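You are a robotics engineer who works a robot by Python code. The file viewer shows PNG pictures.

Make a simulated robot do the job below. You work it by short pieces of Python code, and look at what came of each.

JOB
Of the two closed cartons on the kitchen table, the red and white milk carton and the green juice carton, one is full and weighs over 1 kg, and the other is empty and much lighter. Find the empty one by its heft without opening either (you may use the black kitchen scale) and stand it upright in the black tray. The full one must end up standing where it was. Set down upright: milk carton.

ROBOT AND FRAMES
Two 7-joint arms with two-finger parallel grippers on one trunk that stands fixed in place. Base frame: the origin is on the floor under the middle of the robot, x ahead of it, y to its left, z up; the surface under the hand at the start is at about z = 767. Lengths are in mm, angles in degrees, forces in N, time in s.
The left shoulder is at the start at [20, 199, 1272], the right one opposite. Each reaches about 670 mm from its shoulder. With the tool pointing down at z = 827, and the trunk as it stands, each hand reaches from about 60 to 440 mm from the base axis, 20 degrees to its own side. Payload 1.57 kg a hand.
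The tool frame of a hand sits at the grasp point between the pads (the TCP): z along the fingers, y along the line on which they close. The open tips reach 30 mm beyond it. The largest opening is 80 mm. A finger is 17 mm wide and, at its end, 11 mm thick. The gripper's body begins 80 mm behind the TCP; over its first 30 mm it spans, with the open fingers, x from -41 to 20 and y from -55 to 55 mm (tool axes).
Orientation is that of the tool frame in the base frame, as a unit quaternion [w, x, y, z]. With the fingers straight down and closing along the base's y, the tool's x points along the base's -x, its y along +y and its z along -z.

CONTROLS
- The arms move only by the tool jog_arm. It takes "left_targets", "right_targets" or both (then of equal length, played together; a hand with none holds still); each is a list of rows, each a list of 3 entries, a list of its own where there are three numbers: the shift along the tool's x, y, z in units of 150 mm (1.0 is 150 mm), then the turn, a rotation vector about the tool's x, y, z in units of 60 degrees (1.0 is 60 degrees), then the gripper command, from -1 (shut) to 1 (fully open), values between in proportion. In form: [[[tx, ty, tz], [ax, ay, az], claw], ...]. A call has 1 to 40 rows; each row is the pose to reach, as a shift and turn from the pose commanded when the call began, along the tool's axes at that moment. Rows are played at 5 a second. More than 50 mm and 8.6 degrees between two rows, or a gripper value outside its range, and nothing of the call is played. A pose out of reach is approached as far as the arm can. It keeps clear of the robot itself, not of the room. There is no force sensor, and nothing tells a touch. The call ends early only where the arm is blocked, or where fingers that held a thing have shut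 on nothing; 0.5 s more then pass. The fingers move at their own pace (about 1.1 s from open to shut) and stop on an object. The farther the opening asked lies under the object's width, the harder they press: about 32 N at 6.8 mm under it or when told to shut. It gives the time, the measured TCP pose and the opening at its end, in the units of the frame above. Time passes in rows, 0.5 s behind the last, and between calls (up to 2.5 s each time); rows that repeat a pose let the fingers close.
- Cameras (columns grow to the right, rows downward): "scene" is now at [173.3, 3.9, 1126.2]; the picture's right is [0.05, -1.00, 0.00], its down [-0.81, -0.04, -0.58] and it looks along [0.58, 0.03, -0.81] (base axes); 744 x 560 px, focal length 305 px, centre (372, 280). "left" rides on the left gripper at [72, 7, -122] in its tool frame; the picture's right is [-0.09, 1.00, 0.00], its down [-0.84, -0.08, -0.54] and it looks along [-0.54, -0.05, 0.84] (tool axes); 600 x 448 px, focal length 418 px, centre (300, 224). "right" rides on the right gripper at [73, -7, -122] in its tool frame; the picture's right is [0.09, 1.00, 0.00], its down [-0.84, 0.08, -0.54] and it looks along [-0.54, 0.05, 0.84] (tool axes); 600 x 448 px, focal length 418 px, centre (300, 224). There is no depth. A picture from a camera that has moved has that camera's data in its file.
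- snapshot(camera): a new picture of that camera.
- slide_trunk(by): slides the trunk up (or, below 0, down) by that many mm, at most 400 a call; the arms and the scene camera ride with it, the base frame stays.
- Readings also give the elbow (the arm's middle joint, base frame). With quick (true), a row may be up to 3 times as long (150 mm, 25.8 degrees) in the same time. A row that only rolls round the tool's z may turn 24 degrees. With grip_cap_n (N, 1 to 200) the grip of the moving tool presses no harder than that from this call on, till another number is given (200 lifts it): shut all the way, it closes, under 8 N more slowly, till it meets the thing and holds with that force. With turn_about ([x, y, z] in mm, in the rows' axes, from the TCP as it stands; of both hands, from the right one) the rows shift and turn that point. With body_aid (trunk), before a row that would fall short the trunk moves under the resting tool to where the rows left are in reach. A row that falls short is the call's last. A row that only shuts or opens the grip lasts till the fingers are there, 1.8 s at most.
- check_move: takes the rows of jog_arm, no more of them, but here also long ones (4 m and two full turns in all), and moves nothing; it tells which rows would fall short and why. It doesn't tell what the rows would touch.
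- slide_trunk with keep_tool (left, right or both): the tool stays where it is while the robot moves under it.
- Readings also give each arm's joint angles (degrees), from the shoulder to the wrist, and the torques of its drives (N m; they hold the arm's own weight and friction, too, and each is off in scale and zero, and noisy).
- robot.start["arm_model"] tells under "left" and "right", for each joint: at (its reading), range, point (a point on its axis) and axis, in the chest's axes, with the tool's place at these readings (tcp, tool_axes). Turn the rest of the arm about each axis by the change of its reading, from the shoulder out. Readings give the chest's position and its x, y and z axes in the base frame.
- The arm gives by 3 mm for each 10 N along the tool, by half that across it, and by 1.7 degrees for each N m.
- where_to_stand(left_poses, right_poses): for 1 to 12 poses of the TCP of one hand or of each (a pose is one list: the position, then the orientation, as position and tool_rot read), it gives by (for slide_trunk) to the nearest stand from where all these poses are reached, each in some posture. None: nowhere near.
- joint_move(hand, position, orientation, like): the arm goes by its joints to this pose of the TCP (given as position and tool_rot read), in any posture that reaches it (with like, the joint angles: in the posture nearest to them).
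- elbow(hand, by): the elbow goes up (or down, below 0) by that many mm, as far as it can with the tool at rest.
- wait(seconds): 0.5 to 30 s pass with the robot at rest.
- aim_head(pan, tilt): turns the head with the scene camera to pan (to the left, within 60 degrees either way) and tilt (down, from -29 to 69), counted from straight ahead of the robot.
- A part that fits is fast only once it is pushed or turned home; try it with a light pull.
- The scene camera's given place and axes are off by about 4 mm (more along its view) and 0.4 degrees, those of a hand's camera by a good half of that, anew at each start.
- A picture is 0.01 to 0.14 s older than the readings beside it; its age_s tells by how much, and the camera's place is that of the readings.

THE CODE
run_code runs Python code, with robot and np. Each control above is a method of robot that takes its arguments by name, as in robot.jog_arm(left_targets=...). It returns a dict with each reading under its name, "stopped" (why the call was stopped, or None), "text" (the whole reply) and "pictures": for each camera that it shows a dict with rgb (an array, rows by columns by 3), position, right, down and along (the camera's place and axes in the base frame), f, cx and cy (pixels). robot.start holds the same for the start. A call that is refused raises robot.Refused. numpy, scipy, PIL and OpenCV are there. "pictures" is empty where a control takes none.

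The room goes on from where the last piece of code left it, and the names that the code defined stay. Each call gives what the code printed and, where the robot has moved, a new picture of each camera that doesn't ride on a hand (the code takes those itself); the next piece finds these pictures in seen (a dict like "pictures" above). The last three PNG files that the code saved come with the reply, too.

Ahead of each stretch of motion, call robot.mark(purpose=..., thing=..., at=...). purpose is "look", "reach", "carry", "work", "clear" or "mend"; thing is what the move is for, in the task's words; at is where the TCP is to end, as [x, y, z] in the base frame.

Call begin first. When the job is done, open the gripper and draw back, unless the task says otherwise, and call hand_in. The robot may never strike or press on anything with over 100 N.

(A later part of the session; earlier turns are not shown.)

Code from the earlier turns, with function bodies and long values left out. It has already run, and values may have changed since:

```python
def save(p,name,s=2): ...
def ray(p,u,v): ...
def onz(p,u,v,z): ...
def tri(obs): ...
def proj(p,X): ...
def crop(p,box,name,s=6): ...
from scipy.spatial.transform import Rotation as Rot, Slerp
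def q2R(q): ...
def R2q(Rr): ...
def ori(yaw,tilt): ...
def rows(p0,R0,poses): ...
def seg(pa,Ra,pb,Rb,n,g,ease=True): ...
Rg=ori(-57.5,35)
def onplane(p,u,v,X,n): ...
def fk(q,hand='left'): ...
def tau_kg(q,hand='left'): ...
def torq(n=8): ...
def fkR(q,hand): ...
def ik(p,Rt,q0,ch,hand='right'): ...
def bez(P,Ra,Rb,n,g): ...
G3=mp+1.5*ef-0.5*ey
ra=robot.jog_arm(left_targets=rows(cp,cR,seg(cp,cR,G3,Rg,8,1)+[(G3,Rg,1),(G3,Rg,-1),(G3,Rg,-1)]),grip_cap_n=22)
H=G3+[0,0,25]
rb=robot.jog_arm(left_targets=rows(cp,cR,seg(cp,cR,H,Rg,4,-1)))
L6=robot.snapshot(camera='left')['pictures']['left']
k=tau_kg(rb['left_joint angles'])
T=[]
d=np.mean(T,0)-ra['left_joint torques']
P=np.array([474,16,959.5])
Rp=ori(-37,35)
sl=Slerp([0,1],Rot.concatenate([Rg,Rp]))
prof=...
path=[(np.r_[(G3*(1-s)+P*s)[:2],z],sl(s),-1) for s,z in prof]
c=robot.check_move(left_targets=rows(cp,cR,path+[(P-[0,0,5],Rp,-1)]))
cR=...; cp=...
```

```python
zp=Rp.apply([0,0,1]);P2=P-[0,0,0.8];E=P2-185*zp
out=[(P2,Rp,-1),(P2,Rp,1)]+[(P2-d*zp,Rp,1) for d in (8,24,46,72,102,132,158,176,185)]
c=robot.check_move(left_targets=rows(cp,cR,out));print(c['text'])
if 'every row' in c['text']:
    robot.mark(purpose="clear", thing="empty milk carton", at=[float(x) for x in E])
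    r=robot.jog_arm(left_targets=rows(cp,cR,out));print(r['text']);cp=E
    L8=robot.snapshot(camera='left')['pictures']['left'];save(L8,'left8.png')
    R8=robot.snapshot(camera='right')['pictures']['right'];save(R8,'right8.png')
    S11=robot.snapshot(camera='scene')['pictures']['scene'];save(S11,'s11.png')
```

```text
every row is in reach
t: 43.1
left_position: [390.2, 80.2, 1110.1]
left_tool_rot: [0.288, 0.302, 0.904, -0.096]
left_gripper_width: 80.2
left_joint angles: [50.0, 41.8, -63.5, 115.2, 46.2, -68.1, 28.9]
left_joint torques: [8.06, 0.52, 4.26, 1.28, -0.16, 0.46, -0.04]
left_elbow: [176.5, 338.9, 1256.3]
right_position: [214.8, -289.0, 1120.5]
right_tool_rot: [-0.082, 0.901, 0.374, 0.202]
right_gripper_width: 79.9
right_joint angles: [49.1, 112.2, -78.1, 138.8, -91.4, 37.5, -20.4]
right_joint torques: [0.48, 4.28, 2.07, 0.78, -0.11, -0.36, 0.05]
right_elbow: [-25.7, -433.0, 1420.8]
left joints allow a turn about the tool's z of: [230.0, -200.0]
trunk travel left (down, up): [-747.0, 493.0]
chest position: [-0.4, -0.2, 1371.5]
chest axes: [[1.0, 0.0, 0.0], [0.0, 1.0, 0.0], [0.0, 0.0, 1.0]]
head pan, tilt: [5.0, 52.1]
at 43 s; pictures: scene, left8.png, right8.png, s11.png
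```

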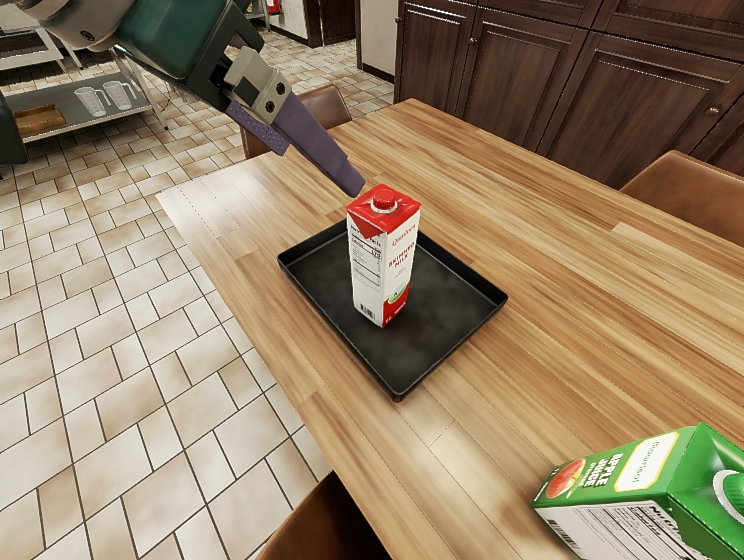

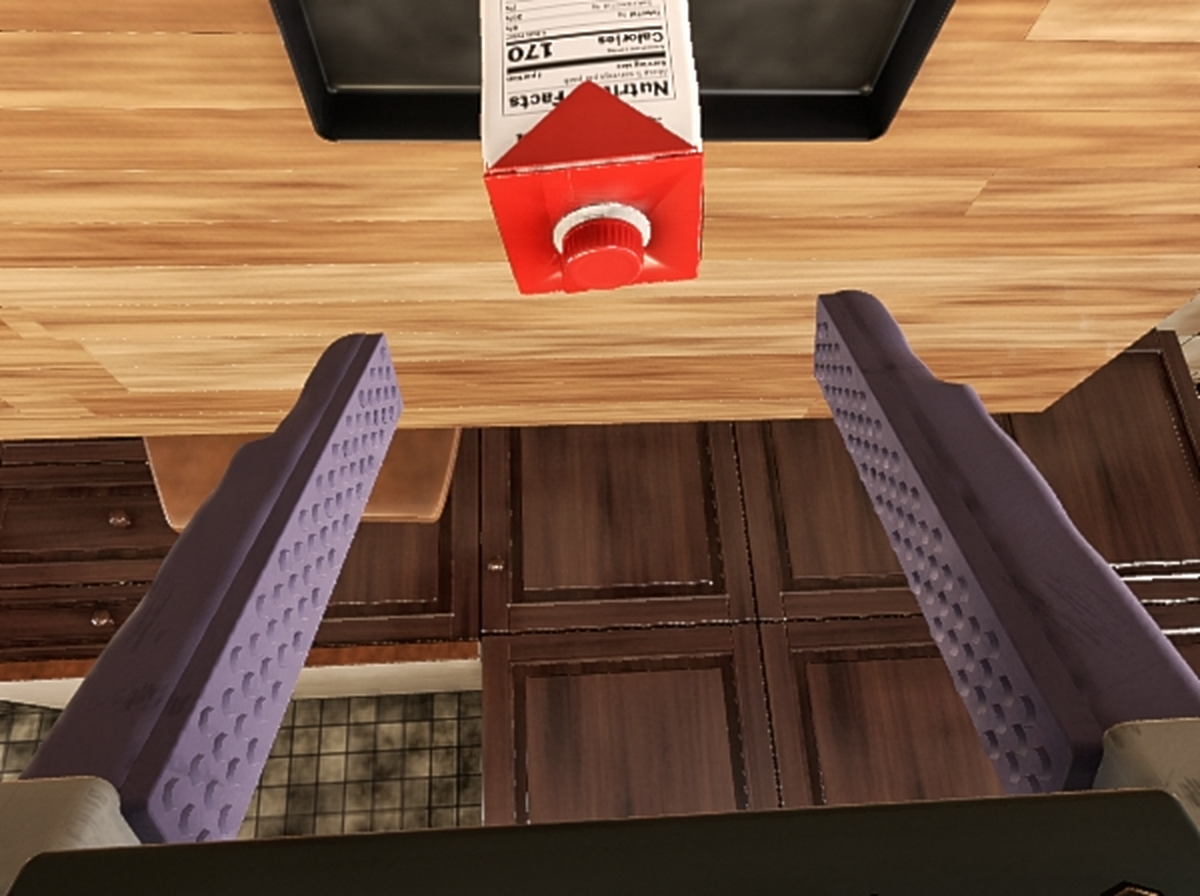

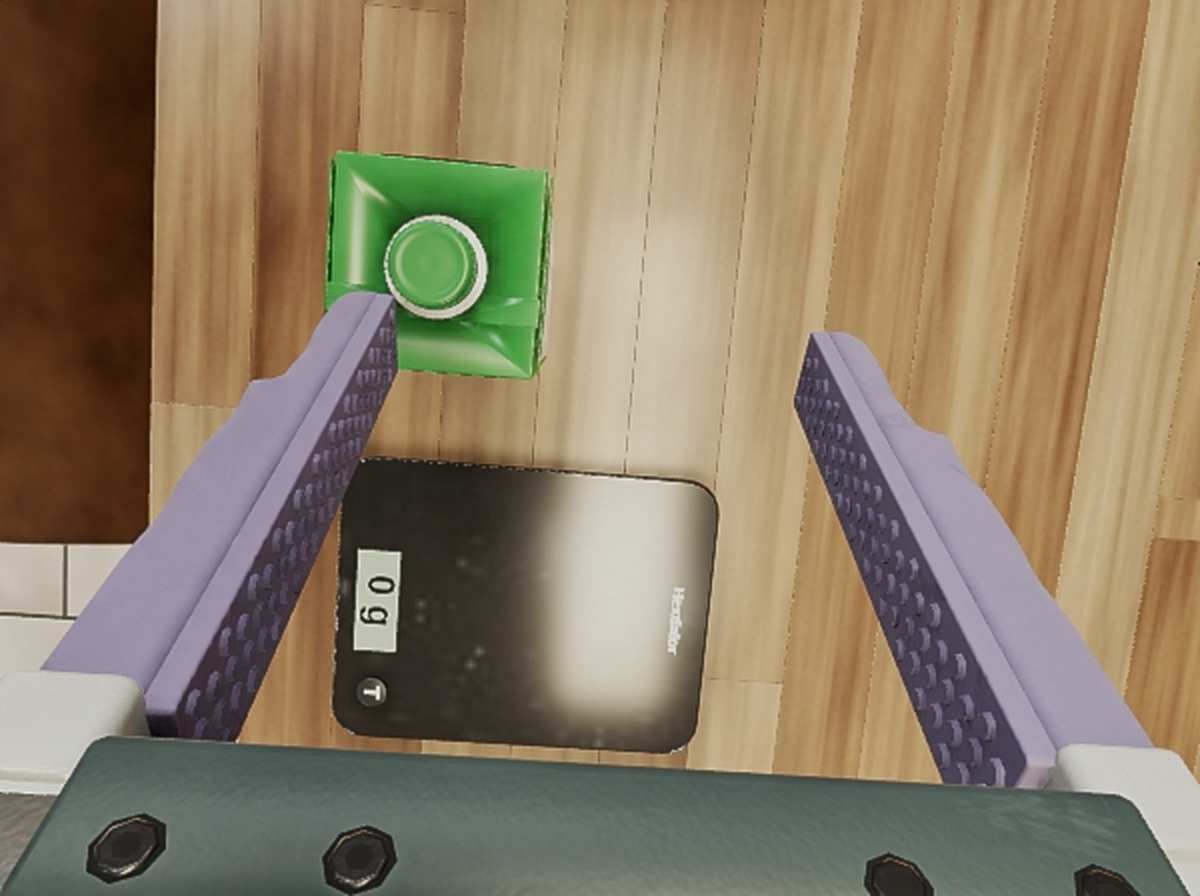

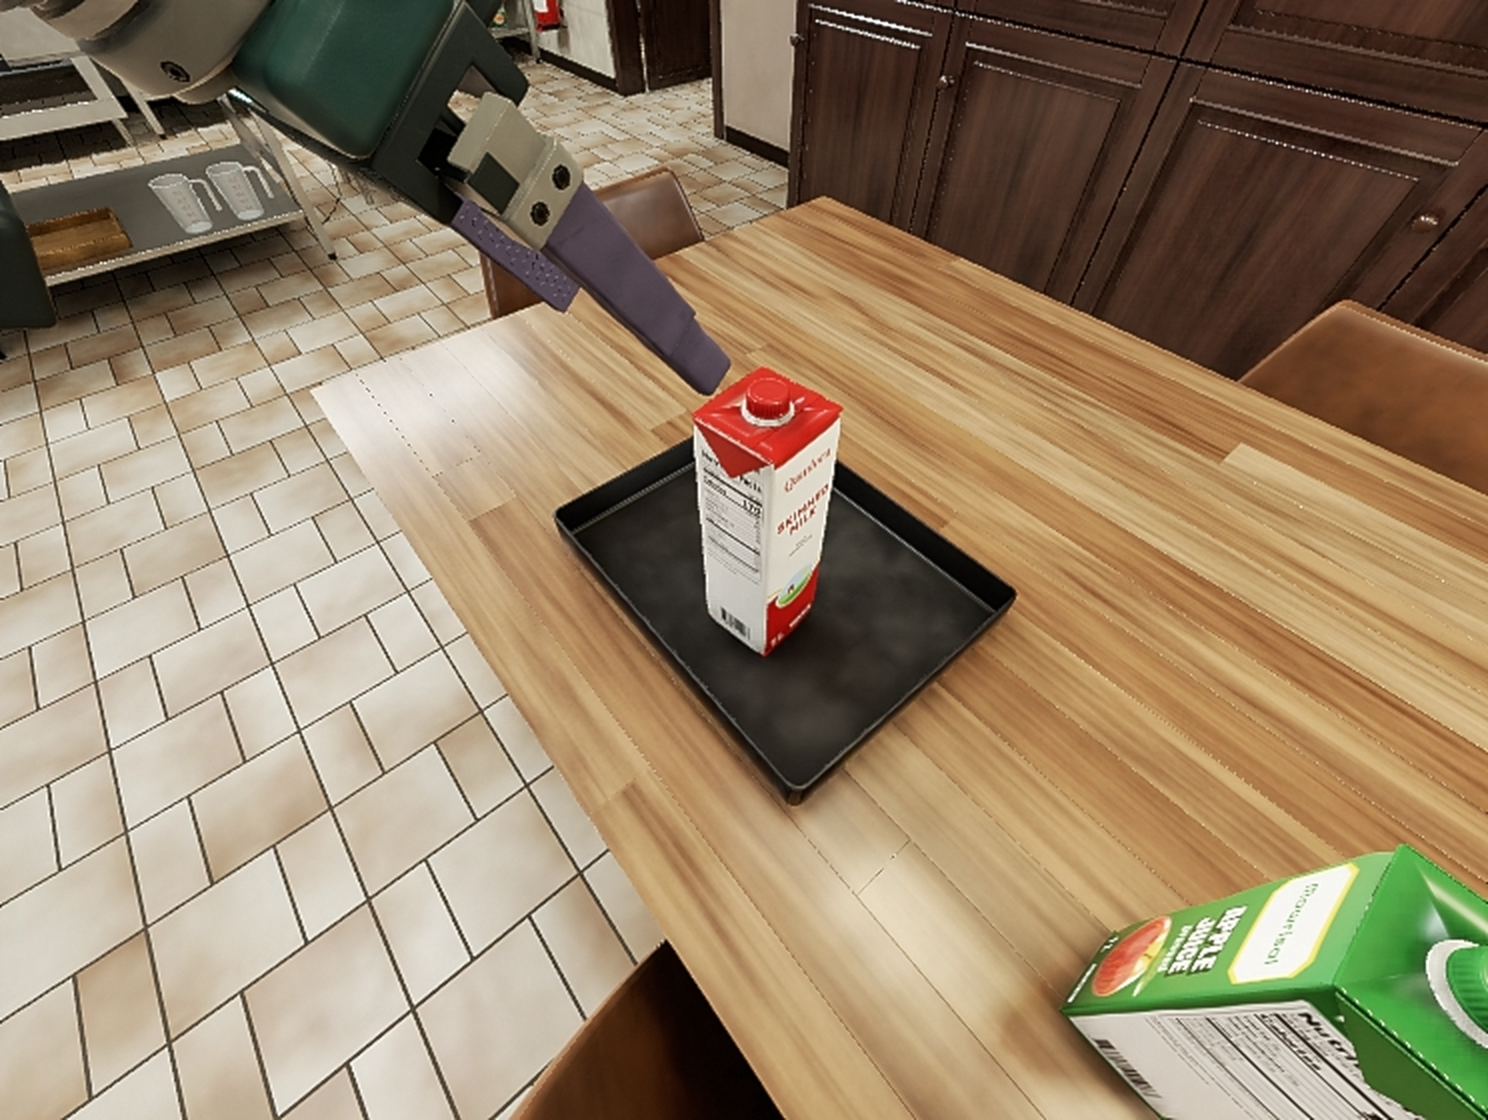

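Request:
hand_in()

```text
Handed in.
```

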